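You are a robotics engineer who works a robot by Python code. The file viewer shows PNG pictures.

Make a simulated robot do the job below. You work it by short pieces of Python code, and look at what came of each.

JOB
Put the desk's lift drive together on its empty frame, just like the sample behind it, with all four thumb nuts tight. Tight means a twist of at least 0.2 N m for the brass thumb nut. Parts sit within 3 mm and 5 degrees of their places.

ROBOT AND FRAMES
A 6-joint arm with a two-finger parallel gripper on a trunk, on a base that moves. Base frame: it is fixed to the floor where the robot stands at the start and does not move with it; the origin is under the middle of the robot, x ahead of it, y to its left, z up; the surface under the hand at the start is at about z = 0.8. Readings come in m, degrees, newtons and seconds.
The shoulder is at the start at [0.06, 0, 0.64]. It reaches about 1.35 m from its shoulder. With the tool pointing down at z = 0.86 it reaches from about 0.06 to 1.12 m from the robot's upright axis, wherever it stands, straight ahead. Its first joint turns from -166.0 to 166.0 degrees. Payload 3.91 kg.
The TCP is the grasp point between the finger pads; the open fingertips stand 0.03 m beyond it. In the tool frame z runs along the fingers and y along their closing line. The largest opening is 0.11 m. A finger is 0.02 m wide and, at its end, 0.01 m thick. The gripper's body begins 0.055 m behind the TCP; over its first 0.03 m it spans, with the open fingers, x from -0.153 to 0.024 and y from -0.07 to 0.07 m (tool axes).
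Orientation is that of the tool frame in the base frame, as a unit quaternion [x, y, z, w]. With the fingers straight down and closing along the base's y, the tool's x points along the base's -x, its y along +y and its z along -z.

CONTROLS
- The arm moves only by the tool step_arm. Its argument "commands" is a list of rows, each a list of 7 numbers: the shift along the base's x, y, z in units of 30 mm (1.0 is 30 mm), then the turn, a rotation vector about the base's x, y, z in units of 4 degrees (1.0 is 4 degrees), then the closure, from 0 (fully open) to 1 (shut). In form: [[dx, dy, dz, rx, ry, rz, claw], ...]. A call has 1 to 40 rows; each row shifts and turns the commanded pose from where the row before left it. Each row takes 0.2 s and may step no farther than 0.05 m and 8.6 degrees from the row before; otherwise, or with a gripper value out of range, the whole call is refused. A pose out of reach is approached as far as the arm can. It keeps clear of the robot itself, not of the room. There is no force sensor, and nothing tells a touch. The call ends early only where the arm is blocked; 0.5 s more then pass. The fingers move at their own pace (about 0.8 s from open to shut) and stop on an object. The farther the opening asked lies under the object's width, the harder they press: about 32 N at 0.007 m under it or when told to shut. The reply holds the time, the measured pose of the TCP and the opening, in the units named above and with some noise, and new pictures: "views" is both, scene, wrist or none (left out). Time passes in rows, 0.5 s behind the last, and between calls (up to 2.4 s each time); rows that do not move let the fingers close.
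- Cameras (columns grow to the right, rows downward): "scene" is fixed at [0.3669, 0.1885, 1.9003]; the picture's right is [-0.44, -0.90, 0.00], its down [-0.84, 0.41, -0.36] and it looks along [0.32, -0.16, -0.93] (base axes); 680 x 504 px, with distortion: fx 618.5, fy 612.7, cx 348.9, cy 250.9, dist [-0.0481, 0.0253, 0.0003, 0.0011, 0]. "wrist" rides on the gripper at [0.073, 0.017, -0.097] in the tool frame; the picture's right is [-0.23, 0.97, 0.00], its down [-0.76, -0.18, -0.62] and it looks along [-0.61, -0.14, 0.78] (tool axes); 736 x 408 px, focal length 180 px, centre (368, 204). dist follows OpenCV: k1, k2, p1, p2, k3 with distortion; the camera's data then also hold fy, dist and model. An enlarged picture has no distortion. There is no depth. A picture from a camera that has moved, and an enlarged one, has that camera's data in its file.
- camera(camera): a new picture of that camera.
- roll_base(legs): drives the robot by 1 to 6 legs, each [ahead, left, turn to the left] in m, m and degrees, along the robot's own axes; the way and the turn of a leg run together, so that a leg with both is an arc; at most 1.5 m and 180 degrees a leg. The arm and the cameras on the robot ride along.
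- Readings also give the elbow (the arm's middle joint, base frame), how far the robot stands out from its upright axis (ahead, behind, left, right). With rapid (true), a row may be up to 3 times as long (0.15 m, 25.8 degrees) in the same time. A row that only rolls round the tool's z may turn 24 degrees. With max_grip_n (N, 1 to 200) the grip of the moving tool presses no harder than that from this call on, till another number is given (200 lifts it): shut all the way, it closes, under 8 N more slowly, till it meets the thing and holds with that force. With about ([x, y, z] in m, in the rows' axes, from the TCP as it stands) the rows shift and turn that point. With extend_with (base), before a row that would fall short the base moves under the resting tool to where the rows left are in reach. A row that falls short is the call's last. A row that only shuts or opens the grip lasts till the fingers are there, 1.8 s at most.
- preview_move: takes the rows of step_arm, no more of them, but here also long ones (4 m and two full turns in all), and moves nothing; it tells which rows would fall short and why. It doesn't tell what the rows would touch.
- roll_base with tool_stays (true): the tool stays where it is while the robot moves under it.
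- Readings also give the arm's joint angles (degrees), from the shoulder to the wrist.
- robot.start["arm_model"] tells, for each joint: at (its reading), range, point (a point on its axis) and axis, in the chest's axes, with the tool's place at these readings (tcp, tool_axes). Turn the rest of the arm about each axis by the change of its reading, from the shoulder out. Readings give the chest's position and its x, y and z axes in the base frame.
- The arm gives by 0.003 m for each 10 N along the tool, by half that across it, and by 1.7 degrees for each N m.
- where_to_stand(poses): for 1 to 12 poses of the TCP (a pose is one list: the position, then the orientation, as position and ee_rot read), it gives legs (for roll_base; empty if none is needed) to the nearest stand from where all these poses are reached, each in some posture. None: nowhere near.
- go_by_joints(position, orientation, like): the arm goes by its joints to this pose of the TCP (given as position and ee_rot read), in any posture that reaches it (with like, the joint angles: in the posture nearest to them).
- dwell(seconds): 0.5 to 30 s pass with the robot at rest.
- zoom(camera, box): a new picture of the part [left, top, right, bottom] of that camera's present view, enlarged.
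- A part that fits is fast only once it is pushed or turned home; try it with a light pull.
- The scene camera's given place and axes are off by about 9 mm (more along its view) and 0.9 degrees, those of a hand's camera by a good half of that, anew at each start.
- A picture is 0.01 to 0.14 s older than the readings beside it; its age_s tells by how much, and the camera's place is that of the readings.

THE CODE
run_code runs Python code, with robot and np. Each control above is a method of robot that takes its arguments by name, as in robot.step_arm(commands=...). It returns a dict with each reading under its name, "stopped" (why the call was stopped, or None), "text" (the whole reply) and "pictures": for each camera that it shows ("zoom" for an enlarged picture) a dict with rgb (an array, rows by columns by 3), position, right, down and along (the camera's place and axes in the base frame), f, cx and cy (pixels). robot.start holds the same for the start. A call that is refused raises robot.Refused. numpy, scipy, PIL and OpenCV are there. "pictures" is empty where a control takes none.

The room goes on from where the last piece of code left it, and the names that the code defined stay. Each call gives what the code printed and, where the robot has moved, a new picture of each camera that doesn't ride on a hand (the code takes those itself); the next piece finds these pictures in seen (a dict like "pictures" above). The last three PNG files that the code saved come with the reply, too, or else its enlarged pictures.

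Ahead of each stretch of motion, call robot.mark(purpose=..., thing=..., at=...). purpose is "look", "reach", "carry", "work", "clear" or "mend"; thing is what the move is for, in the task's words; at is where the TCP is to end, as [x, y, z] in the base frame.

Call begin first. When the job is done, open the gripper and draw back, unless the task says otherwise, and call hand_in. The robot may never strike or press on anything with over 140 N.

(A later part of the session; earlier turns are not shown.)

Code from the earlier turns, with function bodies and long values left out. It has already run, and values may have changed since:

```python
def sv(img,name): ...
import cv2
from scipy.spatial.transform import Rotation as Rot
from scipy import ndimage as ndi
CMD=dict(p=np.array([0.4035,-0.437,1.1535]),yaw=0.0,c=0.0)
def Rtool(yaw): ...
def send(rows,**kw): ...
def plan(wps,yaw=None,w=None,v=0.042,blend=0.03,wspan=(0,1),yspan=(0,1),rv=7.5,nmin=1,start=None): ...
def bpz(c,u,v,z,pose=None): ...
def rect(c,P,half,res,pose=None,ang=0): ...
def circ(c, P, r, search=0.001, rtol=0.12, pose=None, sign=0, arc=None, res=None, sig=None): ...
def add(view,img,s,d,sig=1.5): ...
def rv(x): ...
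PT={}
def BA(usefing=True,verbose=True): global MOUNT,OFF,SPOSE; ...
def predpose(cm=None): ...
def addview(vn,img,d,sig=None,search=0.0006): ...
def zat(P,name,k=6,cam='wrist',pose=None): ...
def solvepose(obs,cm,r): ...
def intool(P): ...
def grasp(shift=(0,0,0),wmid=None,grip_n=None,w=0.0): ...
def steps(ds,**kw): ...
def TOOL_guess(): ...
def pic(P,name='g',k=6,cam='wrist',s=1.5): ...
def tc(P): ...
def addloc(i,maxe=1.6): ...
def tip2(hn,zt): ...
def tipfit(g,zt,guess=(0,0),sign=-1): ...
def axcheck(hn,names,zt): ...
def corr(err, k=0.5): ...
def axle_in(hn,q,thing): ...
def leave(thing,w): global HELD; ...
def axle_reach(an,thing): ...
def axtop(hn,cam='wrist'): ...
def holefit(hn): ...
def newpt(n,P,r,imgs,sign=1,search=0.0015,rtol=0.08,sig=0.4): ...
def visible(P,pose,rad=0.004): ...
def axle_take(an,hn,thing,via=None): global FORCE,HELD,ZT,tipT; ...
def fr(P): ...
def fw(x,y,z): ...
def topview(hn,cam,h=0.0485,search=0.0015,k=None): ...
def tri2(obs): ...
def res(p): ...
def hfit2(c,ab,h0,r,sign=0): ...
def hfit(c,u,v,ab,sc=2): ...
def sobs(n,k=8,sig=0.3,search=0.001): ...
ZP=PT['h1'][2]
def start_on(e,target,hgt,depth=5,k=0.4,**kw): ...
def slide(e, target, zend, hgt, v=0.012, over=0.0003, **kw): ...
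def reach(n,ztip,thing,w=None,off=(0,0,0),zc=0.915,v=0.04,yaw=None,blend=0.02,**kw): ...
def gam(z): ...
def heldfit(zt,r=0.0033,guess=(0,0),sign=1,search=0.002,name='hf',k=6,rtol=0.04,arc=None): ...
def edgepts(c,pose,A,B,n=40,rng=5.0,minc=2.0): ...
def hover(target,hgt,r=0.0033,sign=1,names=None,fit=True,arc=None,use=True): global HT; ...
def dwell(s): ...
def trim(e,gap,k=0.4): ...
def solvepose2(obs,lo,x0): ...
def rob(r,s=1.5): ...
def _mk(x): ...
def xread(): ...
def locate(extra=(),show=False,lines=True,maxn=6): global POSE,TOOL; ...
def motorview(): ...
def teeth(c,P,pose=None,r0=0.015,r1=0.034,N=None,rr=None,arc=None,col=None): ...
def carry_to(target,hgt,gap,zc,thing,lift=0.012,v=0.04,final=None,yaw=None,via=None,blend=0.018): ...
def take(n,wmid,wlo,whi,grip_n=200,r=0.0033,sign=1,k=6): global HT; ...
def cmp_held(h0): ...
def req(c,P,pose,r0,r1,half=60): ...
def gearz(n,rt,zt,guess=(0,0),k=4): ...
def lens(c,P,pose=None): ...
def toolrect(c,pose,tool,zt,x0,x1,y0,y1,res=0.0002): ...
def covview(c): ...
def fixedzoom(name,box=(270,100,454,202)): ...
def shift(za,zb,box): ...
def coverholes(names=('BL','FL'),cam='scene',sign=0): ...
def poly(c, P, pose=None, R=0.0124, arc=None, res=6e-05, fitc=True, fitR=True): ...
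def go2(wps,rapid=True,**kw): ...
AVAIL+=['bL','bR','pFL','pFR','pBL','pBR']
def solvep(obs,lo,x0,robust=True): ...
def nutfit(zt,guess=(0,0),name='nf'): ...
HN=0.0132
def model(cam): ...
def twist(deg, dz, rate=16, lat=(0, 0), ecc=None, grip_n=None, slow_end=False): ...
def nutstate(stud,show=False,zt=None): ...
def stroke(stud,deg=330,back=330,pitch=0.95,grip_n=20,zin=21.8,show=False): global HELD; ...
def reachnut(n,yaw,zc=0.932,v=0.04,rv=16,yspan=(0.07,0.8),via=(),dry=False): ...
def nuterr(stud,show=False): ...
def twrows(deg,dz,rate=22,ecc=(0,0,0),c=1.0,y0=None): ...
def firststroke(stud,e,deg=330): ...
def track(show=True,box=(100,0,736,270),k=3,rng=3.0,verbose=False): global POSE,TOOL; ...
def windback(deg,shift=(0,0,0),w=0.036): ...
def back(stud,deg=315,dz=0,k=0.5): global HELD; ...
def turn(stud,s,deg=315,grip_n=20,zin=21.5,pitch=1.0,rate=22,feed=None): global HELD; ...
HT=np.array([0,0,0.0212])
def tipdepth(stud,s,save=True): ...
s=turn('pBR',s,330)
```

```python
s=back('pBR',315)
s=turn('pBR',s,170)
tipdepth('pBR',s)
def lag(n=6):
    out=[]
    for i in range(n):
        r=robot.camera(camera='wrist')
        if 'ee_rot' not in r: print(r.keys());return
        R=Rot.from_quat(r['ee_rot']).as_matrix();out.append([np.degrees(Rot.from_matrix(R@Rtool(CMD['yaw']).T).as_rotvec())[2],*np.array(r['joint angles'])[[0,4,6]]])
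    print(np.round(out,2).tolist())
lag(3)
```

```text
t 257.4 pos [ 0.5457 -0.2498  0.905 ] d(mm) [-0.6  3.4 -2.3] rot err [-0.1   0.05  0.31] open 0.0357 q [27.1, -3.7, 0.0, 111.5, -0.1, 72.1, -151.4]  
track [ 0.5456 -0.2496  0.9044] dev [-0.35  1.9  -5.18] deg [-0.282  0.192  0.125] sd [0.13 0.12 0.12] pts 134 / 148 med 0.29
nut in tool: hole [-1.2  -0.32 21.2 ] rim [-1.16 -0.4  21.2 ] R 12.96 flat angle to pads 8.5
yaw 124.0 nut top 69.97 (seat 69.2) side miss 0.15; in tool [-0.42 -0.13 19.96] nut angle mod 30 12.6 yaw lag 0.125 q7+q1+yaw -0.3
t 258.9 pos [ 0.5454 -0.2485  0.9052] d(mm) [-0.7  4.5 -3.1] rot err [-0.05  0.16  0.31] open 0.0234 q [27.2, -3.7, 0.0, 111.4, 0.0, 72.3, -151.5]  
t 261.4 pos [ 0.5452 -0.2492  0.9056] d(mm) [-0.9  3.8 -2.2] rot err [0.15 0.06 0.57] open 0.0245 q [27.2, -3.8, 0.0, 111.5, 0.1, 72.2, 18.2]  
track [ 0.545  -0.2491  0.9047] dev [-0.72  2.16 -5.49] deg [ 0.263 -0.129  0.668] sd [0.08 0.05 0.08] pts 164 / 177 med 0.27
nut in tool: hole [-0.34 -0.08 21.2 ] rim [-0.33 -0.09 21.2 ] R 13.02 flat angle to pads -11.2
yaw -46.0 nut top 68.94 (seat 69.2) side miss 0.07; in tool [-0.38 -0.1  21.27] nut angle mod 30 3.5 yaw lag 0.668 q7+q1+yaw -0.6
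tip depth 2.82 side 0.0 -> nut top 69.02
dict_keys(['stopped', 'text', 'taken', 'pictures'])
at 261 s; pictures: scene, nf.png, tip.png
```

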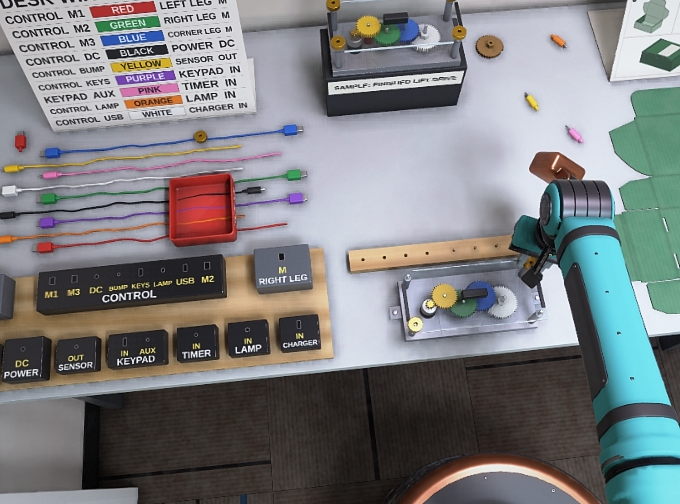

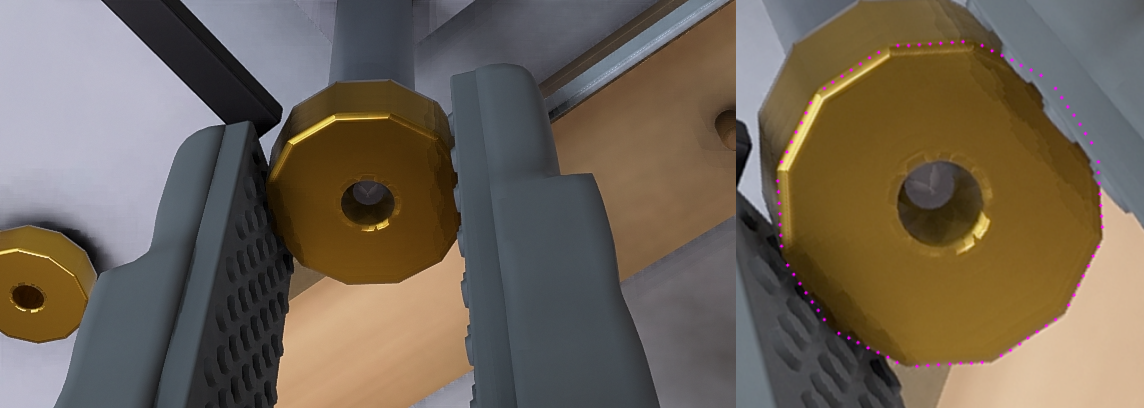

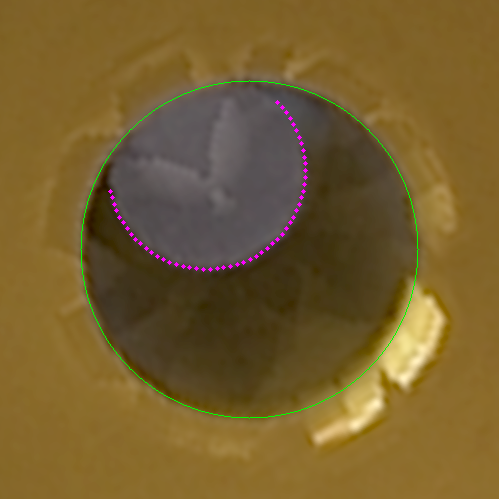

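```python
send([[0,0,0,0,0,0,1.0]],max_grip_n=30)
send(twrows(7,0,rate=3))
s=nutstate('pBR')
```

```text
t 261.8 pos [ 0.5453 -0.2492  0.9057] d(mm) [-0.8  3.8 -2.1] rot err [0.2  0.17 0.46] open 0.0245 q [27.2, -3.8, 0.0, 111.5, 0.1, 72.3, 18.4]  
t 263.1 pos [ 0.5456 -0.2496  0.9058] d(mm) [-0.5  3.4 -2. ] rot err [0.31 0.1  0.64] open 0.0249 q [27.2, -3.7, 0.0, 111.4, 0.2, 72.3, 25.1]  
track [ 0.5453 -0.2495  0.9048] dev [-0.35  1.77 -5.35] deg [0.358 0.065 0.565] sd [0.08 0.06 0.09] pts 144 / 155 med 0.29
nut in tool: hole [ 0.23 -0.06 21.2 ] rim [ 0.22 -0.07 21.2 ] R 13.01 flat angle to pads -5.5
yaw -53.0 nut top 68.94 (seat 69.2) side miss 0.11; in tool [ 0.09 -0.11 21.41] nut angle mod 30 2.1 yaw lag 0.565 q7+q1+yaw -0.7
at 263 s; pictures: scene, nf.png
```

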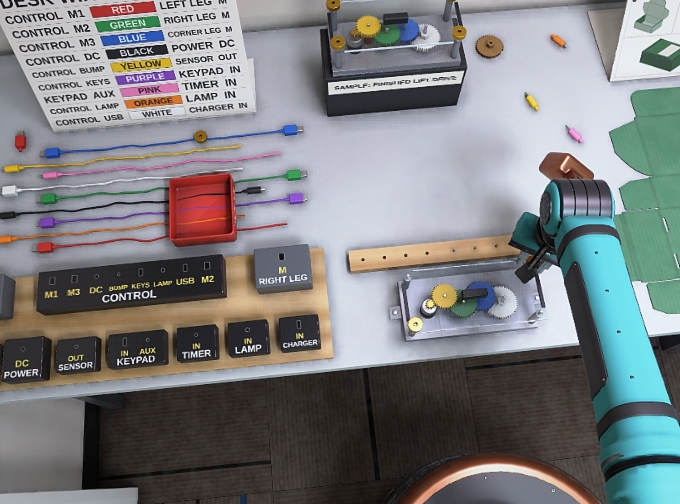

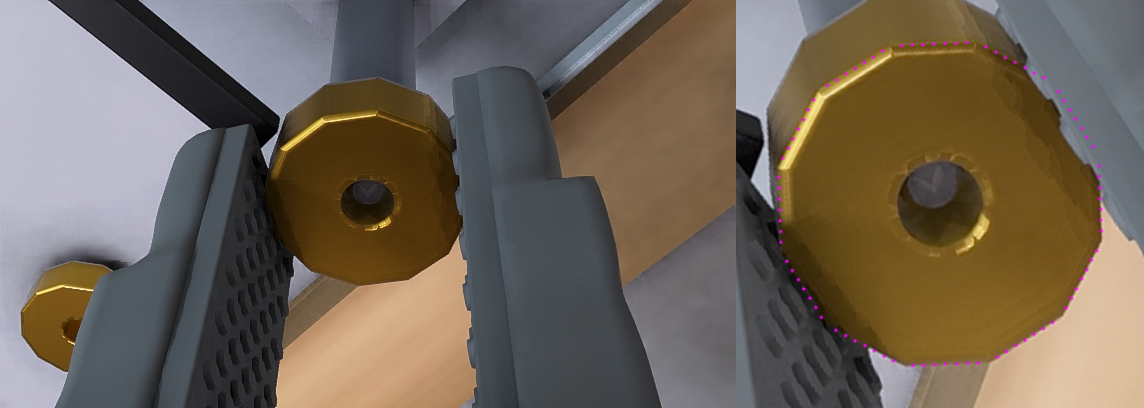

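```python
leave('thumb nut',0.038)
s=nutstate('pBR')
tipdepth('pBR',s)
reachnut('nutC',35.3+45,dry=True)
```

```text
t 264.1 pos [ 0.5455 -0.2476  0.9051] d(mm) [-0.6  5.4 -2.7] rot err [0.26 0.   0.02] open 0.0377 q [27.3, -3.7, 0.0, 111.3, 0.2, 72.4, 25.7]  
track [ 0.5452 -0.25    0.9054] dev [-0.5   1.23 -4.76] deg [ 0.215  0.003 -0.077] sd [0.08 0.06 0.08] pts 150 / 161 med 0.29
nut in tool: hole [ 0.98  0.51 21.2 ] rim [ 0.98  0.53 21.2 ] R 12.94 flat angle to pads -4.4
yaw -53.0 nut top 68.91 (seat 69.2) side miss 0.09; in tool [ 0.49  0.37 22.03] nut angle mod 30 2.5 yaw lag -0.077 q7+q1+yaw -0.0
tip depth 2.78 side 0.0 -> nut top 68.98
[230. 101. 103.] -53
[230. 101. 110.] -53
[230. 101. 115.] -53
[242. 102. 117.] -49
[257. 103. 118.] -34
[272. 103. 118.] -19
[288. 104. 118.] -3
[303. 105. 117.] 12
[317. 106. 113.] 27
[327. 106. 101.] 42
[331. 107.  86.] 57
[331. 107.  71.] 73
[331. 107.  56.] 80
[331. 107.  40.] 80
[331. 107.  30.] 80
[331. 107.  26.] 80
[331. 107.  23.] 80
[331. 107.  20.] 80
every row is in reach
at 264 s; pictures: scene, nf.png, tip.png
```

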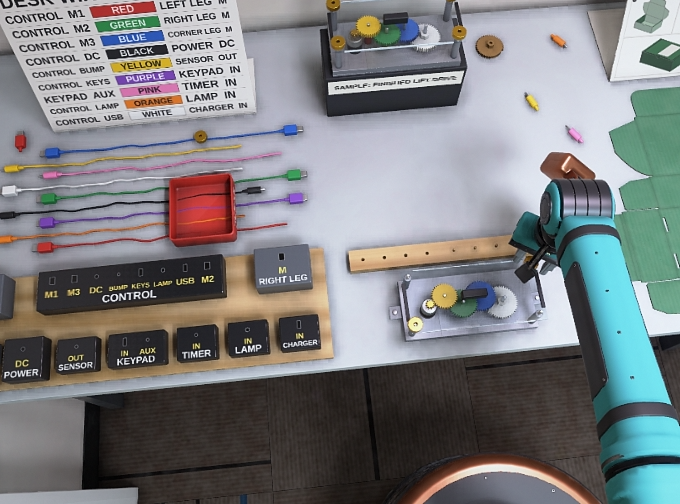

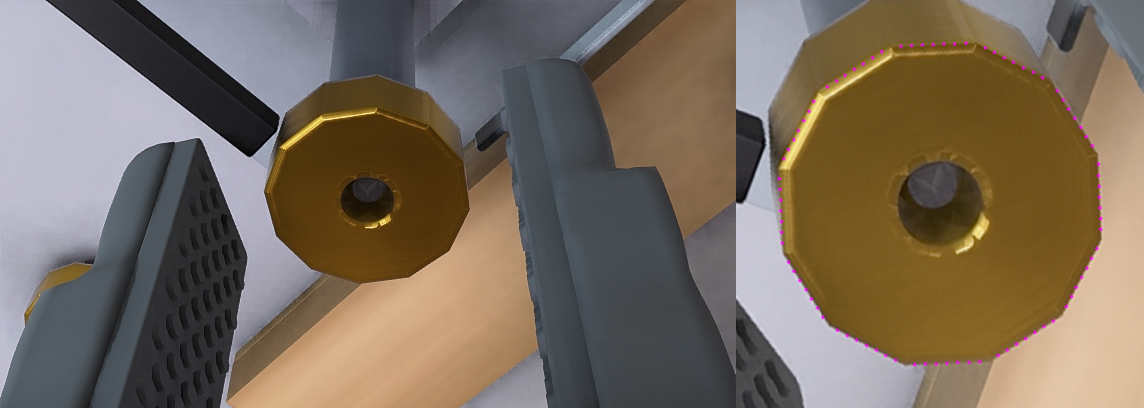

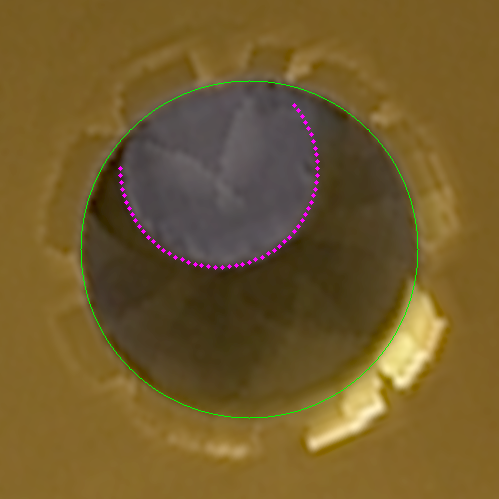

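```python
reachnut('nutC',5.3,rv=8,v=0.03,yspan=(0.05,0.7))
T=intool(PT['nutC']);t,rel=nutfit(T[2],(T[0],T[1]))
```

```text
t 268.1 pos [ 0.5159 -0.3449  0.8301] d(mm) [-0.4  5.1 -2.5] rot err [-0.01  0.23 -0.03] open 0.0399 q [37.2, 0.9, 0.0, 114.7, -0.1, 64.4, -42.5]  
tool [ 0.5147 -0.3471  0.8303] dev [-1.17  1.12 -4.57] deg [ 0.02  0.04 -0.  ] sd [0.21 0.1  0.3 ] {'nutC': 0.1, 'bR': 1.5} {'right': (15, 0.6)}
top in tool [-0.5948 -0.9889 18.6275]
nut in tool: hole [-0.61 -0.98 18.63] rim [-0.57 -1.03 18.63] R 13.06 flat angle to pads 9.2
at 268 s; pictures: scene, nf.png
```

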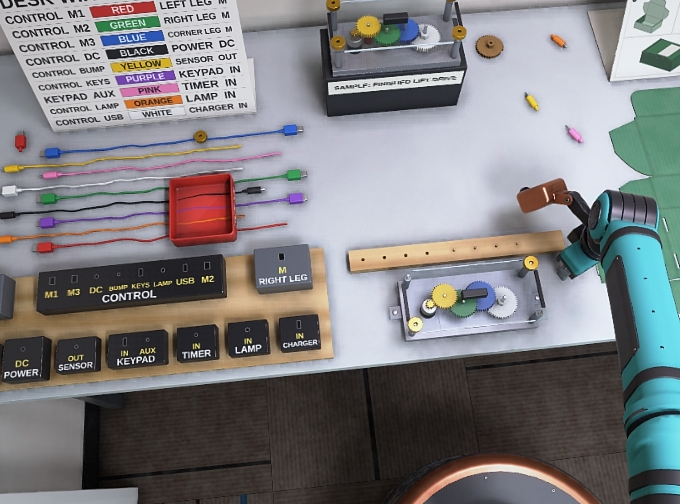

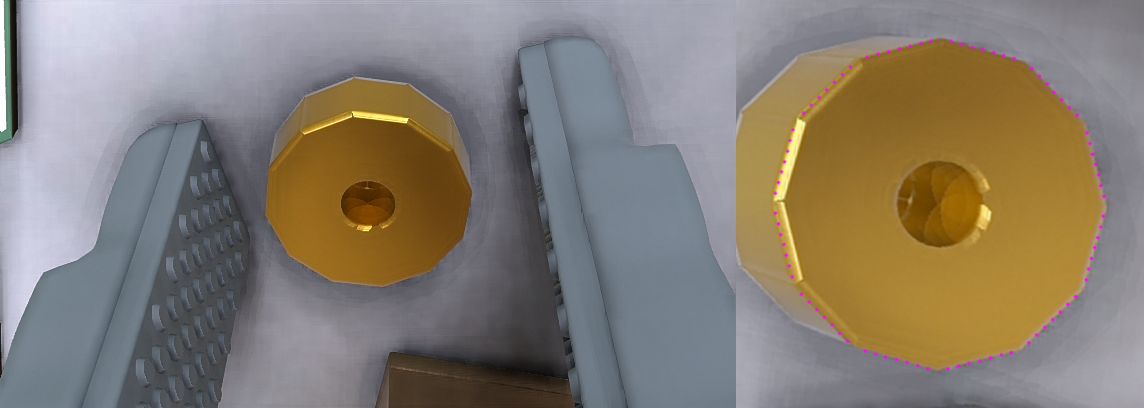

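```python
BIAS=np.array([-0.0007,0.0015,-0.0042])
sh=TOOL[1]@np.array([-0.0004,-0.0010,-0.0030])
grasp(sh,wmid=0.032,grip_n=20)
send([[0,0,0,0,0,0,1.0]])
locate(['nutC'])
T=intool(PT['nutC']);t,rel=nutfit(T[2],(T[0],T[1]))
```

```text
t 269.4 pos [ 0.5175 -0.3464  0.8331] d(mm) [ 0.7  4.6 -2.5] rot err [-0.11 -0.12  0.09] open 0.0247 q [37.3, 0.8, 0.0, 114.4, 0.0, 64.5, -42.6]  
t 269.7 pos [ 0.5176 -0.3464  0.8331] d(mm) [ 0.8  4.6 -2.5] rot err [-0.11 -0.12  0.09] open 0.0247 q [37.2, 0.8, 0.0, 114.4, 0.0, 64.5, -42.6]  
tool [ 0.5156 -0.3479  0.8334] dev [-0.83  1.29 -4.43] deg [0.04 0.01 0.  ] sd [0.21 0.1  0.31] {'nutC': 0.1, 'bR': 0.7} {'right': (15, 0.7)}
nut in tool: hole [ 0.16 -0.11 21.77] rim [ 0.13 -0.14 21.77] R 13.08 flat angle to pads 9.1
at 270 s; pictures: scene, nf.png
```

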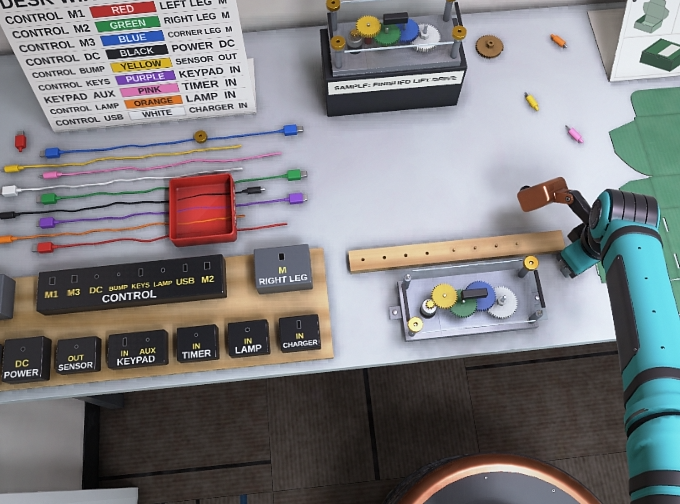

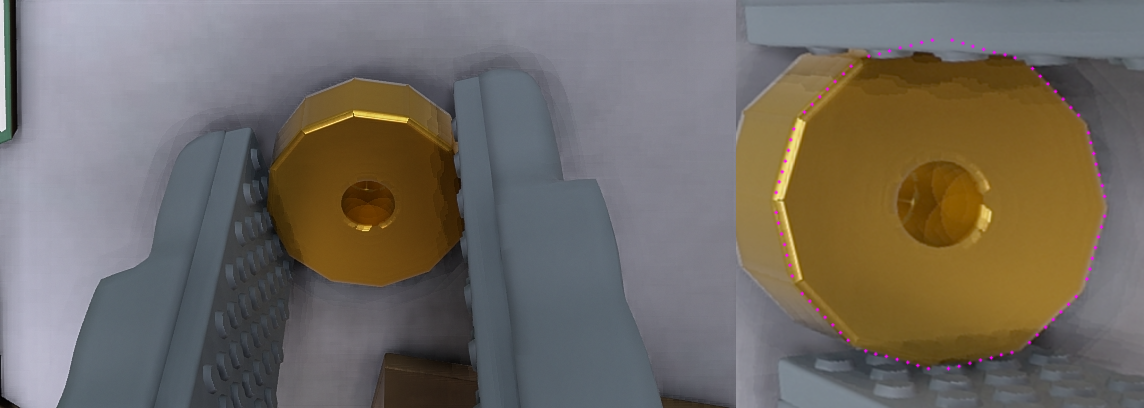

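```python
def carrynut(stud,yaw,gap=0.0045,zc=ZP+0.088,v=0.035,rv=15,yspan=(0.12,0.88),via=(),dry=False):
    e=tc(PT[stud]+[0,0,gap+HN]-Rtool(yaw)@HT);p=CMD['p'].copy();z=zc+HN+HT[2]-OFF[2]-BIAS[2]*0.7
    rows=plan([p+[0,0,0.005]],v=0.012);st=dict(p=p+[0,0,0.005],yaw=CMD['yaw'],c=CMD['c'])
    rows+=plan([[p[0],p[1],z]]+[[q[0],q[1],z] for q in via]+[[e[0],e[1],z],e+[0,0,0.002]],start=st,blend=0.03,v=v,yaw=yaw,yspan=yspan,rv=rv)
    rows+=[[0,0,-0.002/0.03,0,0,0,CMD['c']]]
    if dry:
        P=p+np.cumsum(np.array(rows)[:,:3],0)*0.03;Y=CMD['yaw']+np.cumsum(np.array(rows)[:,5])*4
        for q,y in zip(P,Y): print(fr(q+OFF+BIAS).round(0),round(y))
        print(robot.preview_move(commands=[[float(x) for x in r] for r in rows])['text']);return
    robot.mark(purpose='carry',thing='thumb nut',at=[float(x) for x in PT[stud]+[0,0,HN+HT[2]-0.0045]])
    return send(rows,rapid=bool(np.abs(np.array(rows)[:,5]).max()*4>8.4))
HT=np.array([0.0006,0,0.021])
carrynut('pFR',137.5,dry=True)
```

```text
[330. 106.  24.] 5
[330. 106.  31.] 5
[330. 106.  46.] 5
[330. 106.  65.] 15
[330. 106.  85.] 29
[329. 105. 104.] 44
[320.  96. 118.] 58
[306.  83. 121.] 73
[291.  70. 121.] 87
[277.  57. 121.] 102
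[262.  43. 121.] 116
[248.  30. 121.] 131
[234.  17. 119.] 138
[228.  11. 112.] 138
[228.  11. 107.] 138
[228.  11. 105.] 138
every row is in reach
at 270 s; pictures: scene
```

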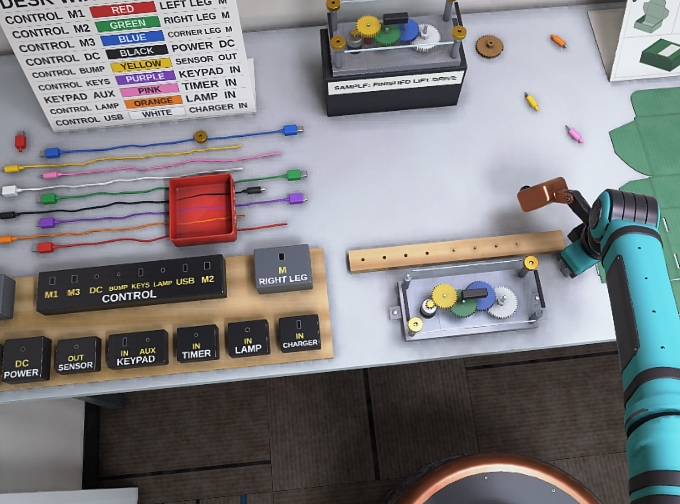

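```python
AVAIL.remove('nutC');HELD=(0.013,0.020,0.034)
carrynut('pFR',137.5)
e=nuterr('pFR',show=True)
```

```text
t 273.2 pos [ 0.462  -0.217   0.9187] d(mm) [-1.1  4.7 -2.5] rot err [-0.11  0.04  0.41] open 0.0247 q [28.4, -12.6, 0.0, 118.3, -0.1, 74.3, -166.1]  
track [ 0.4616 -0.2174  0.9195] dev [-1.01  2.53 -4.01] deg [-0.268  0.195  0.254] sd [0.07 0.07 0.14] pts 257 / 306 med 0.29
nut in tool: hole [ 0.62  0.02 21.  ] rim [ 0.62 -0.   21.  ] R 12.97 flat angle to pads 8.2
err [-0.42  0.85  4.69]
at 273 s; pictures: scene, track.png, nf.png
```

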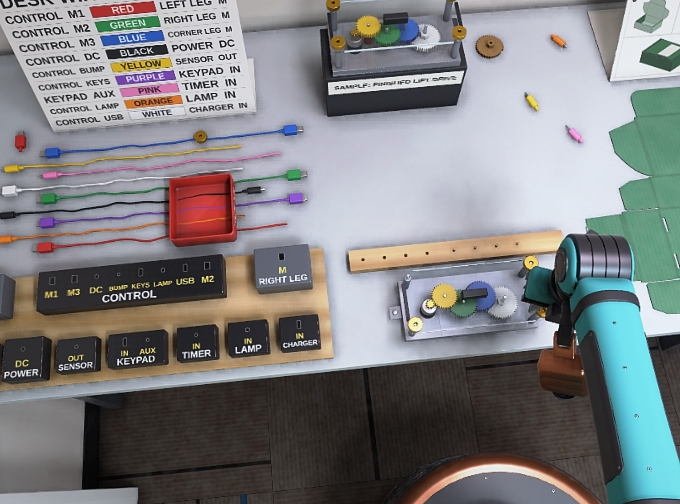

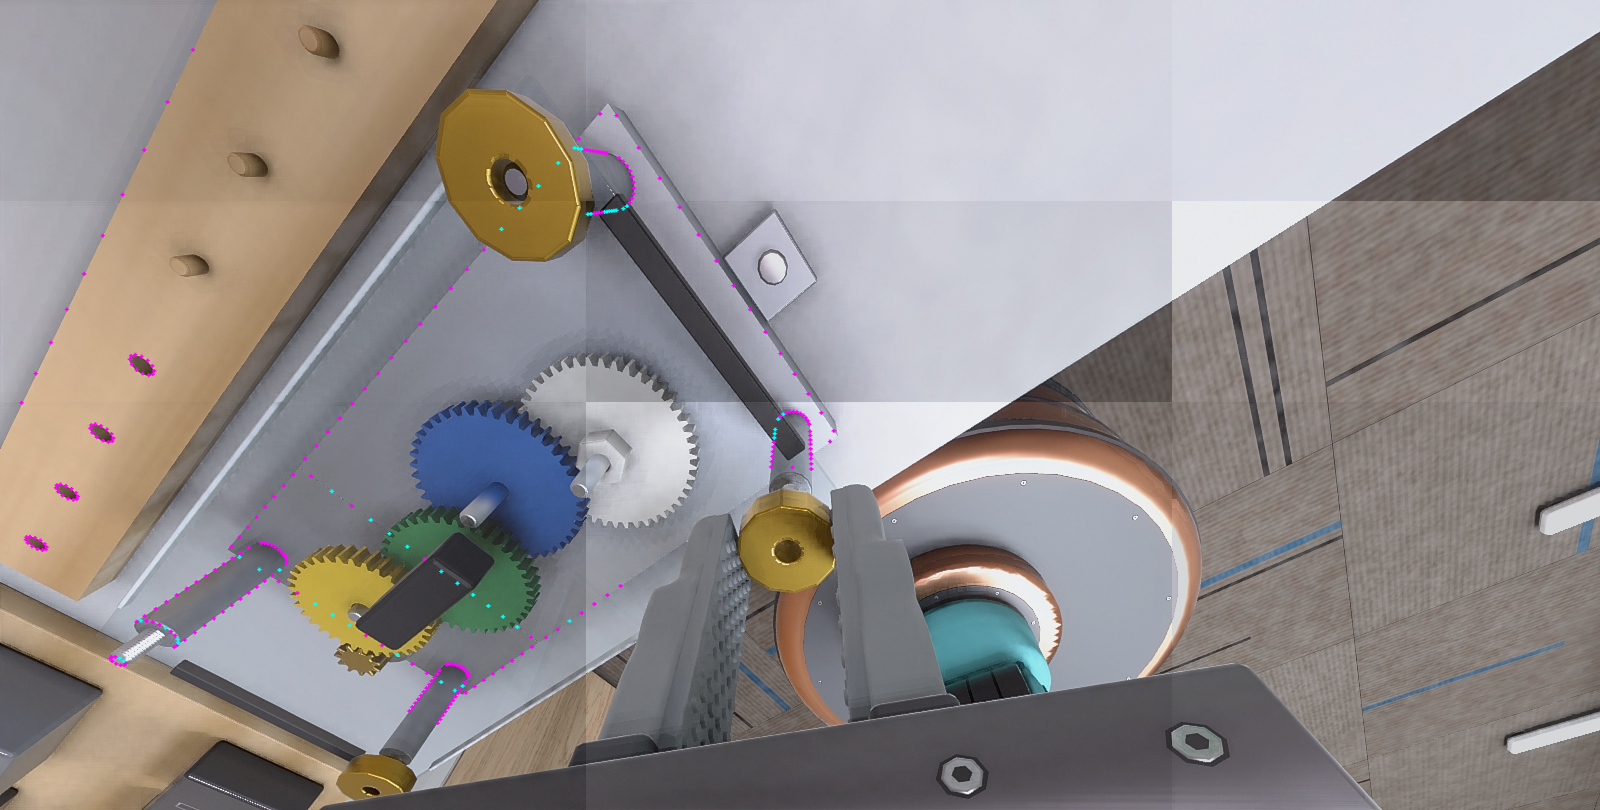

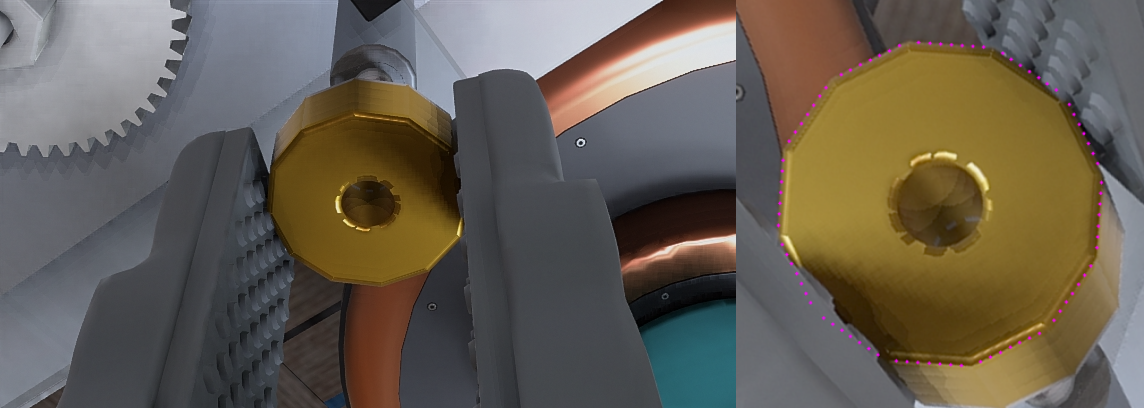

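```python
steps([(-e[0]*0.9,-e[1],-1.6),(0,0,-2.0),(0,0,-2.0),(0,0,-2.0),(0,0,-1.5)])
e=nuterr('pFR')
```

```text
t 274.5 pos [ 0.4621 -0.2179  0.9089] d(mm) [-1.3  4.7 -3.2] rot err [-0.11  0.04  0.19] open 0.0247 q [28.4, -12.3, 0.0, 119.0, -0.1, 73.3, -166.1]  
track [ 0.4625 -0.2182  0.9104] dev [-0.57  2.58 -4.  ] deg [-0.274  0.171  0.21 ] sd [0.06 0.06 0.14] pts 245 / 292 med 0.29
nut in tool: hole [ 0.73  0.03 21.  ] rim [ 0.72  0.03 21.  ] R 12.96 flat angle to pads 7.4
err [ 0.48 -0.04 -4.4 ]
at 275 s; pictures: scene, nf.png
```

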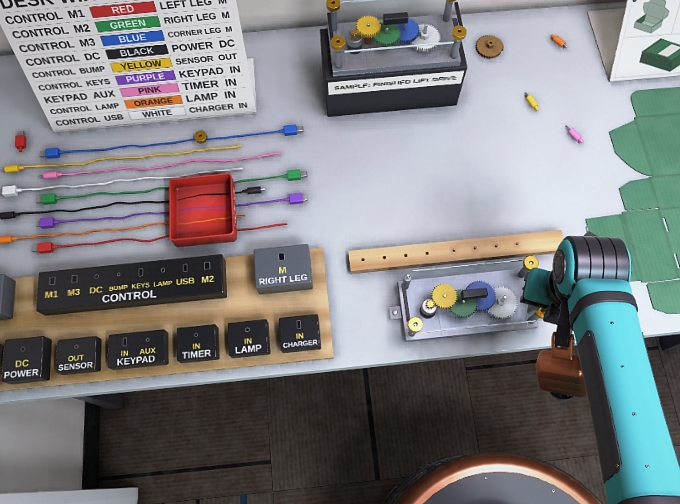

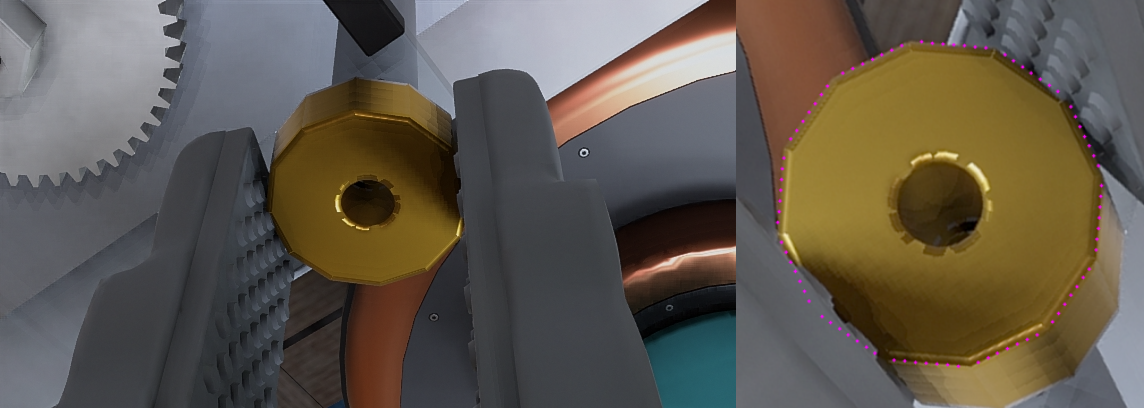

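```python
s=firststroke('pFR',e)
```

```text
t 278.4 pos [ 0.4612 -0.2177  0.9082] d(mm) [-1.8  5.1 -0.8] rot err [-0.37 -0.19  0.33] open 0.0246 q [28.4, -12.5, 0.0, 119.3, -0.2, 72.8, 163.8]  
track [ 0.4614 -0.2202  0.908 ] dev [-1.19  0.81 -3.26] deg [-0.147 -0.118  0.633] sd [0.14 0.11 0.18] pts 115 / 199 med 0.29
nut in tool: hole [ 0.93 -0.26 21.  ] rim [ 0.99 -0.27 21.  ] R 12.63 flat angle to pads 6.6
yaw -192.5 nut top 71.48 (seat 69.2) side miss 1.14; in tool [ 0.32 -0.46 22.07] nut angle mod 30 24.7 yaw lag 0.633 q7+q1+yaw -0.3
at 278 s; pictures: scene, nf.png
```

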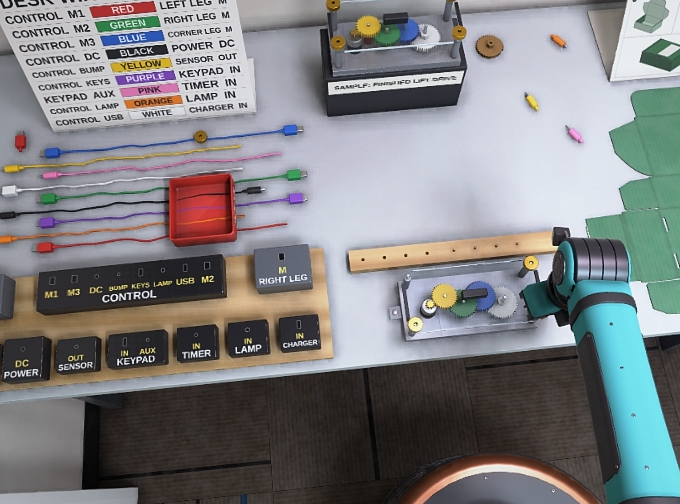

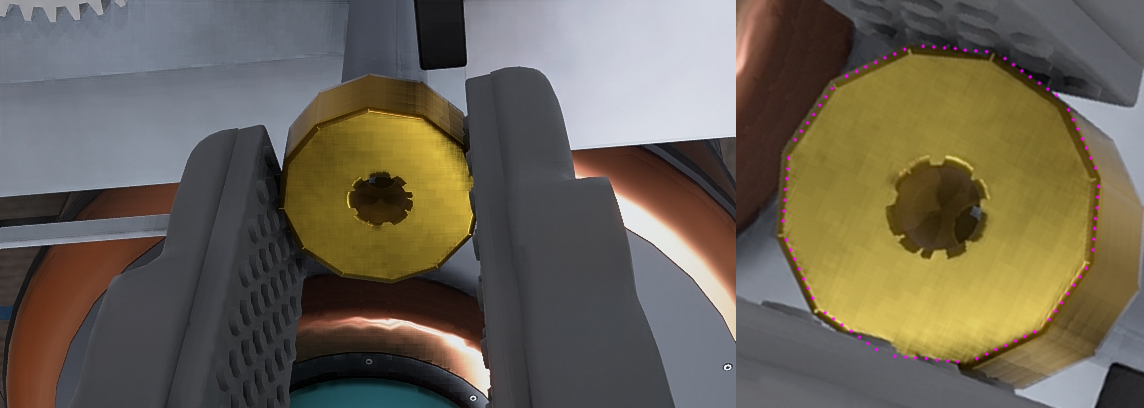

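```python
HT=np.array([0,0,0.0212])
s=back('pFR',330,dz=0.3,k=0)
```

```text
t 282.4 pos [ 0.4612 -0.2175  0.9065] d(mm) [-1.8  5.3 -2.8] rot err [0.   0.   0.41] open 0.0361 q [28.5, -12.4, 0.0, 119.4, 0.0, 72.8, -166.4]  
track [ 0.4615 -0.218   0.9065] dev [-1.05  2.98 -5.08] deg [ 0.081 -0.044  0.237] sd [0.06 0.06 0.14] pts 244 / 301 med 0.27
nut in tool: hole [-0.2  -0.42 21.2 ] rim [-0.15 -0.59 21.2 ] R 12.99 flat angle to pads 7.3
yaw 137.5 nut top 73.20 (seat 69.2) side miss 0.14; in tool [ 1.26 -0.06 18.83] nut angle mod 30 25.0 yaw lag 0.237 q7+q1+yaw -0.4
at 282 s; pictures: scene, nf.png
```

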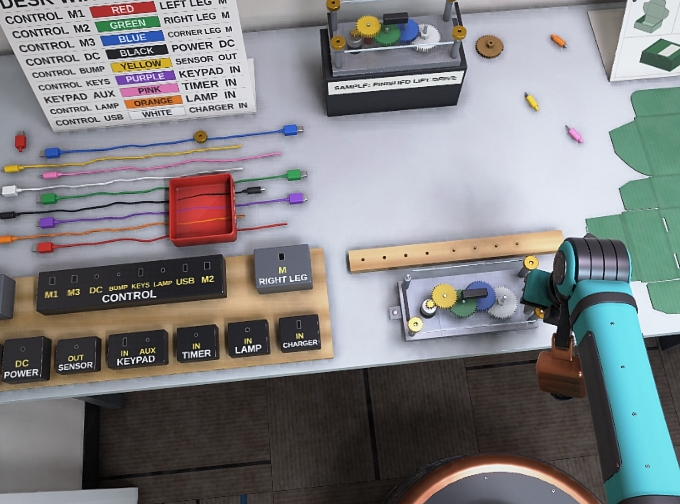

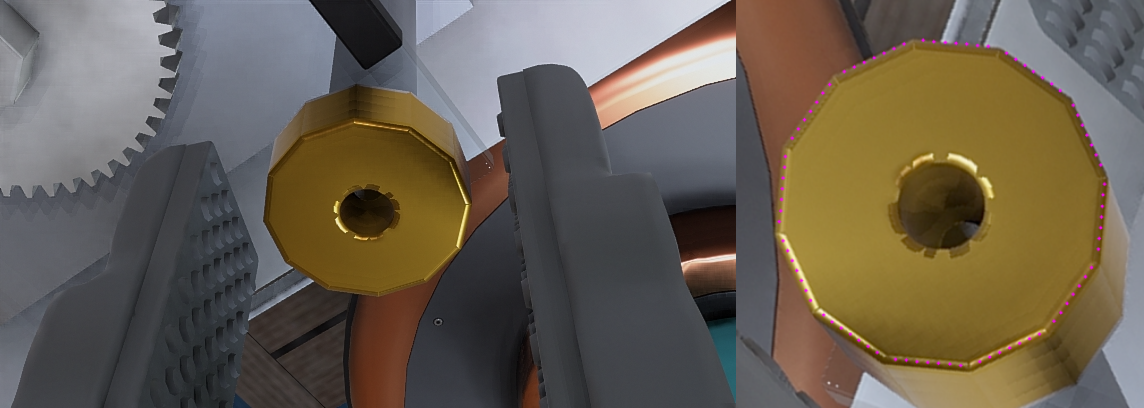

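```python
s=turn('pFR',s,330)
s=back('pFR',330,k=0)
```

```text
t 283.2 pos [ 0.4635 -0.219   0.9076] d(mm) [-0.2  4.4 -2.7] rot err [-0.11  0.04  0.41] open 0.0233 q [28.4, -12.3, 0.0, 119.2, -0.1, 73.0, -166.3]  
t 287.0 pos [ 0.4634 -0.2186  0.907 ] d(mm) [-0.3  4.8 -2.4] rot err [-0.1   0.13 -0.13] open 0.0233 q [28.4, -12.3, 0.0, 119.3, -0.1, 72.8, 164.2]  
track [ 0.4623 -0.2189  0.9061] dev [-0.95  2.74 -5.6 ] deg [-0.202  0.008  0.221] sd [0.12 0.11 0.16] pts 116 / 157 med 0.26
nut in tool: hole [-0.37 -0.57 21.2 ] rim [-0.34 -0.62 21.2 ] R 12.75 flat angle to pads 6.5
yaw -192.5 nut top 71.23 (seat 69.2) side miss 0.30; in tool [ 0.12 -0.45 20.42] nut angle mod 30 24.2 yaw lag 0.221 q7+q1+yaw 0.1
t 290.9 pos [ 0.4624 -0.2191  0.9062] d(mm) [-1.3  4.3 -3.2] rot err [0.15 0.07 0.41] open 0.0365 q [28.7, -12.1, 0.0, 119.2, 0.2, 72.9, -166.6]  
track [ 0.4628 -0.22    0.9059] dev [-0.46  1.69 -5.74] deg [0.023 0.228 0.437] sd [0.06 0.06 0.13] pts 242 / 302 med 0.28
nut in tool: hole [-1.91 -0.96 21.2 ] rim [-1.92 -0.96 21.2 ] R 13.19 flat angle to pads 6.7
yaw 137.5 nut top 71.82 (seat 69.2) side miss 0.07; in tool [-0.98 -0.67 19.69] nut angle mod 30 24.6 yaw lag 0.437 q7+q1+yaw -0.4
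at 291 s; pictures: scene, nf.png
```

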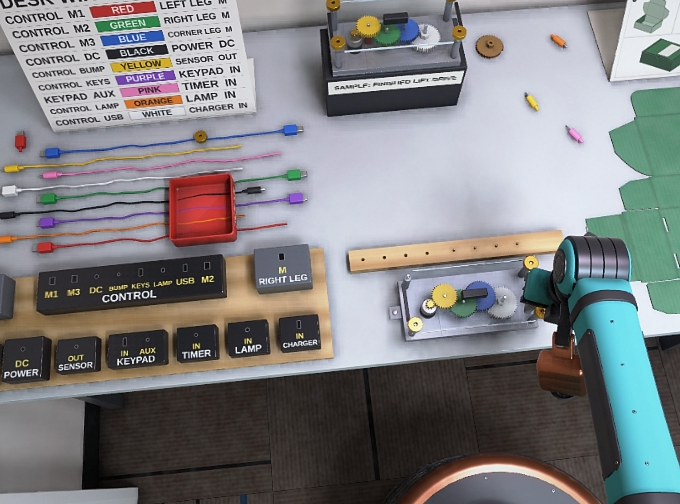

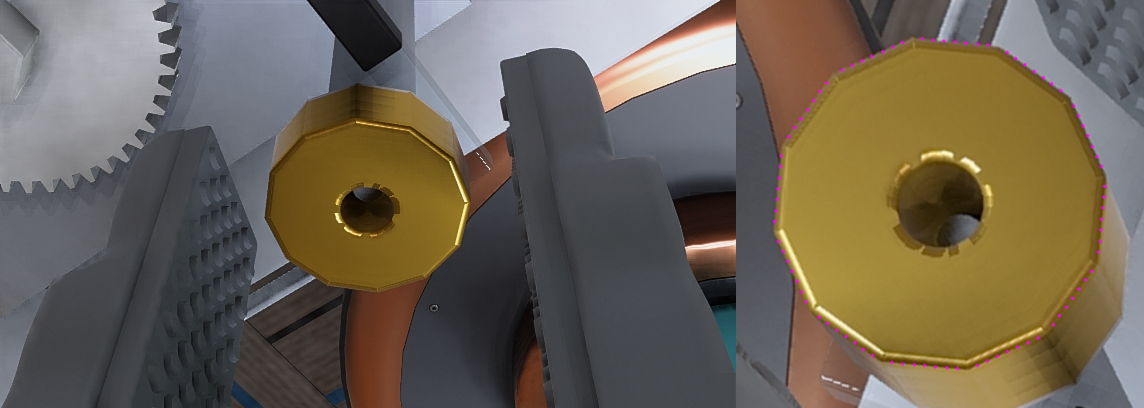

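```python
s=turn('pFR',s,330)
s=back('pFR',330,k=0)
d=tipdepth('pFR',s)
if d>3.85:
    s=turn('pFR',s,330);d=tipdepth('pFR',s)
```

```text
t 291.8 pos [ 0.4633 -0.2185  0.9076] d(mm) [-0.1  4.  -2.8] rot err [0.19 0.17 0.3 ] open 0.0248 q [28.5, -12.2, 0.0, 119.2, 0.1, 73.1, -166.4]  
t 295.5 pos [ 0.4627 -0.2179  0.9054] d(mm) [-0.7  4.6 -4.1] rot err [-0.2   0.25  0.33] open 0.0247 q [28.3, -12.1, 0.0, 119.2, -0.3, 72.9, 164.1]  
track [ 0.4627 -0.219   0.9052] dev [-0.24  1.82 -6.58] deg [-0.249  0.127  0.498] sd [0.16 0.11 0.18] pts 113 / 152 med 0.29
nut in tool: hole [-0.66 -0.44 21.2 ] rim [-0.56 -0.5  21.2 ] R 12.77 flat angle to pads 8.8
yaw -192.5 nut top 70.23 (seat 69.2) side miss 0.23; in tool [-0.23 -0.35 20.56] nut angle mod 30 26.8 yaw lag 0.498 q7+q1+yaw -0.1
t 299.4 pos [ 0.4631 -0.2168  0.9058] d(mm) [-0.3  5.7 -3.7] rot err [0.   0.   0.56] open 0.0358 q [28.4, -12.3, 0.0, 119.4, 0.0, 72.8, -166.4]  
track [ 0.4621 -0.2181  0.9059] dev [-0.84  2.65 -5.89] deg [-0.186  0.175  0.349] sd [0.06 0.06 0.14] pts 242 / 302 med 0.29
nut in tool: hole [ 0.45  0.09 21.2 ] rim [ 0.44  0.09 21.2 ] R 13.09 flat angle to pads 7.8
yaw 137.5 nut top 70.77 (seat 69.2) side miss 0.09; in tool [ 0.74  0.17 20.72] nut angle mod 30 25.6 yaw lag 0.349 q7+q1+yaw -0.5
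tip depth 4.1 side 0.0 -> nut top 70.3
t 300.4 pos [ 0.4629 -0.2172  0.9057] d(mm) [-0.7  5.9 -4.4] rot err [-0.07  0.15  0.41] open 0.0248 q [28.4, -12.3, 0.0, 119.4, -0.1, 72.9, -166.3]  
t 304.2 pos [ 0.4624 -0.2183  0.9051] d(mm) [-1.2  4.8 -4.1] rot err [0.01 0.11 0.33] open 0.0248 q [28.5, -12.2, 0.0, 119.5, 0.0, 72.8, 163.6]  
track [ 0.4617 -0.2189  0.9044] dev [-1.47  2.53 -7.03] deg [-0.037  0.009  0.52 ] sd [0.16 0.11 0.17] pts 108 / 152 med 0.28
nut in tool: hole [ 0.31 -0.51 21.2 ] rim [ 0.35 -0.55 21.2 ] R 12.79 flat angle to pads 7.7
yaw -192.5 nut top 69.48 (seat 69.2) side miss 0.28; in tool [ 0.76 -0.4  20.49] nut angle mod 30 25.8 yaw lag 0.52 q7+q1+yaw -0.4
tip depth 3.14 side 0.06 -> nut top 69.34
at 304 s; pictures: scene, nf.png, tip.png
```

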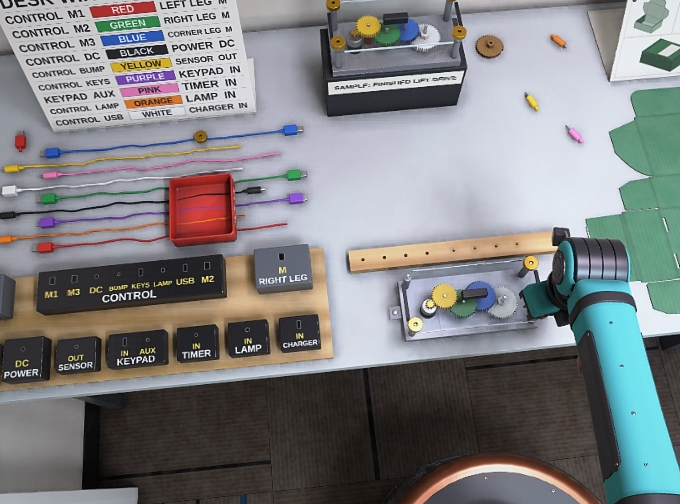

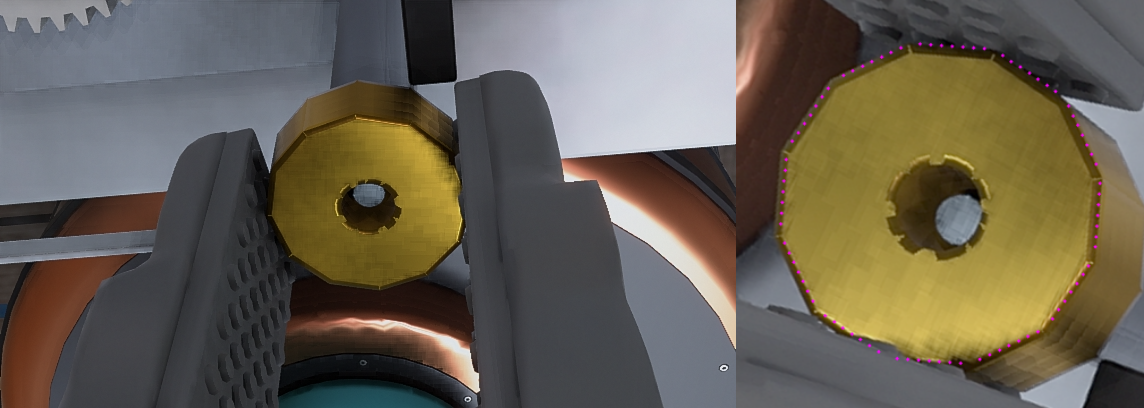

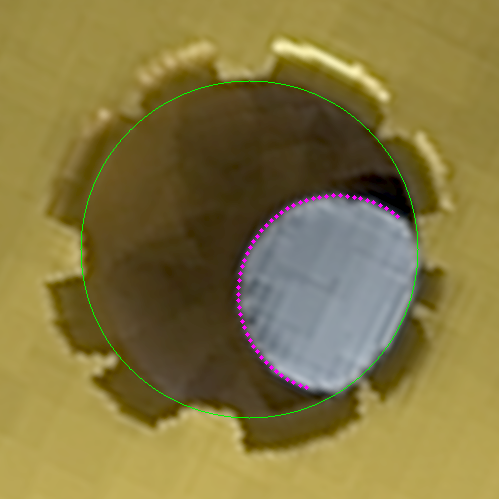

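```python
s=back('pFR',195,k=0,dz=0.5)
s=turn('pFR',s,135,grip_n=30,rate=16)
d=tipdepth('pFR',s)
```

```text
t 307.1 pos [ 0.4626 -0.2186  0.9053] d(mm) [-1.   4.5 -4.4] rot err [-0.01  0.34  0.59] open 0.0357 q [28.4, -12.2, 0.0, 119.4, -0.2, 72.9, -31.4]  
track [ 0.4622 -0.2185  0.9046] dev [-1.03  2.85 -7.35] deg [-0.136  0.193  0.257] sd [0.14 0.11 0.27] pts 140 / 173 med 0.27
nut in tool: hole [-0.33 -0.34 21.2 ] rim [-0.32 -0.34 21.2 ] R 13.07 flat angle to pads -7.9
yaw 2.5 nut top 69.01 (seat 69.2) side miss 0.02; in tool [-0.3  -0.33 21.16] nut angle mod 30 24.8 yaw lag 0.257 q7+q1+yaw -0.5
t 308.1 pos [ 0.4625 -0.2184  0.9052] d(mm) [-1.3  5.  -4.7] rot err [-0.12  0.11  0.14] open 0.023 q [28.4, -12.2, 0.0, 119.4, -0.2, 72.7, -31.0]  
t 310.5 pos [ 0.4639 -0.2166  0.9042] d(mm) [ 0.1  6.8 -5.3] rot err [0.06 0.15 0.15] open 0.023 q [28.5, -12.2, 0.0, 119.4, 0.1, 72.8, 103.7]  
track [ 0.4627 -0.2187  0.9043] dev [-0.71  2.99 -7.53] deg [-0.004  0.067  0.46 ] sd [0.11 0.13 0.14] pts 97 / 102 med 0.29
nut in tool: hole [-0.85 -0.22 21.2 ] rim [-0.9  -0.28 21.2 ] R 12.8 flat angle to pads -6.4
yaw -132.5 nut top 69.57 (seat 69.2) side miss 0.03; in tool [-0.31 -0.08 20.28] nut angle mod 30 11.5 yaw lag 0.46 q7+q1+yaw -0.3
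tip depth 2.82 side 0.0 -> nut top 69.02
at 311 s; pictures: scene, nf.png, tip.png
```

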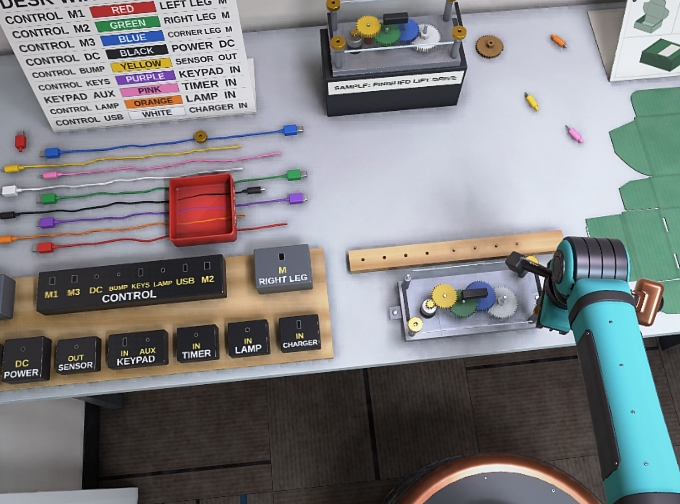

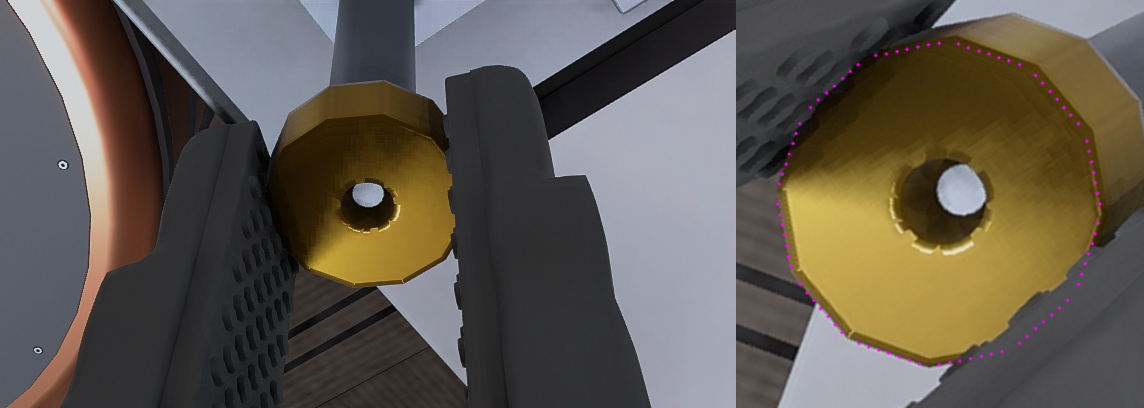

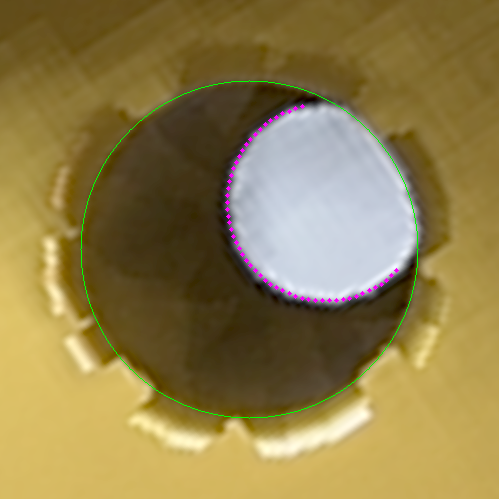

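```python
send(twrows(22,-0.03,rate=6))
s=nutstate('pFR')
```

```text
t 312.0 pos [ 0.462  -0.2172  0.9039] d(mm) [-1.8  6.2 -5.6] rot err [ 0.14 -0.09  0.63] open 0.0232 q [28.7, -12.2, 0.0, 119.4, 0.3, 72.7, 124.9]  
track [ 0.4624 -0.2193  0.9044] dev [-1.02  2.37 -7.42] deg [0.212 0.078 0.809] sd [0.16 0.12 0.13] pts 86 / 112 med 0.12
nut in tool: hole [ 0.06 -0.47 21.2 ] rim [ 0.04 -0.28 21.2 ] R 12.36 flat angle to pads -4.1
yaw -154.5 nut top 69.03 (seat 69.2) side miss 0.05; in tool [ 0.23 -0.32 20.9 ] nut angle mod 30 22.3 yaw lag 0.809 q7+q1+yaw -0.9
at 312 s; pictures: scene, nf.png
```

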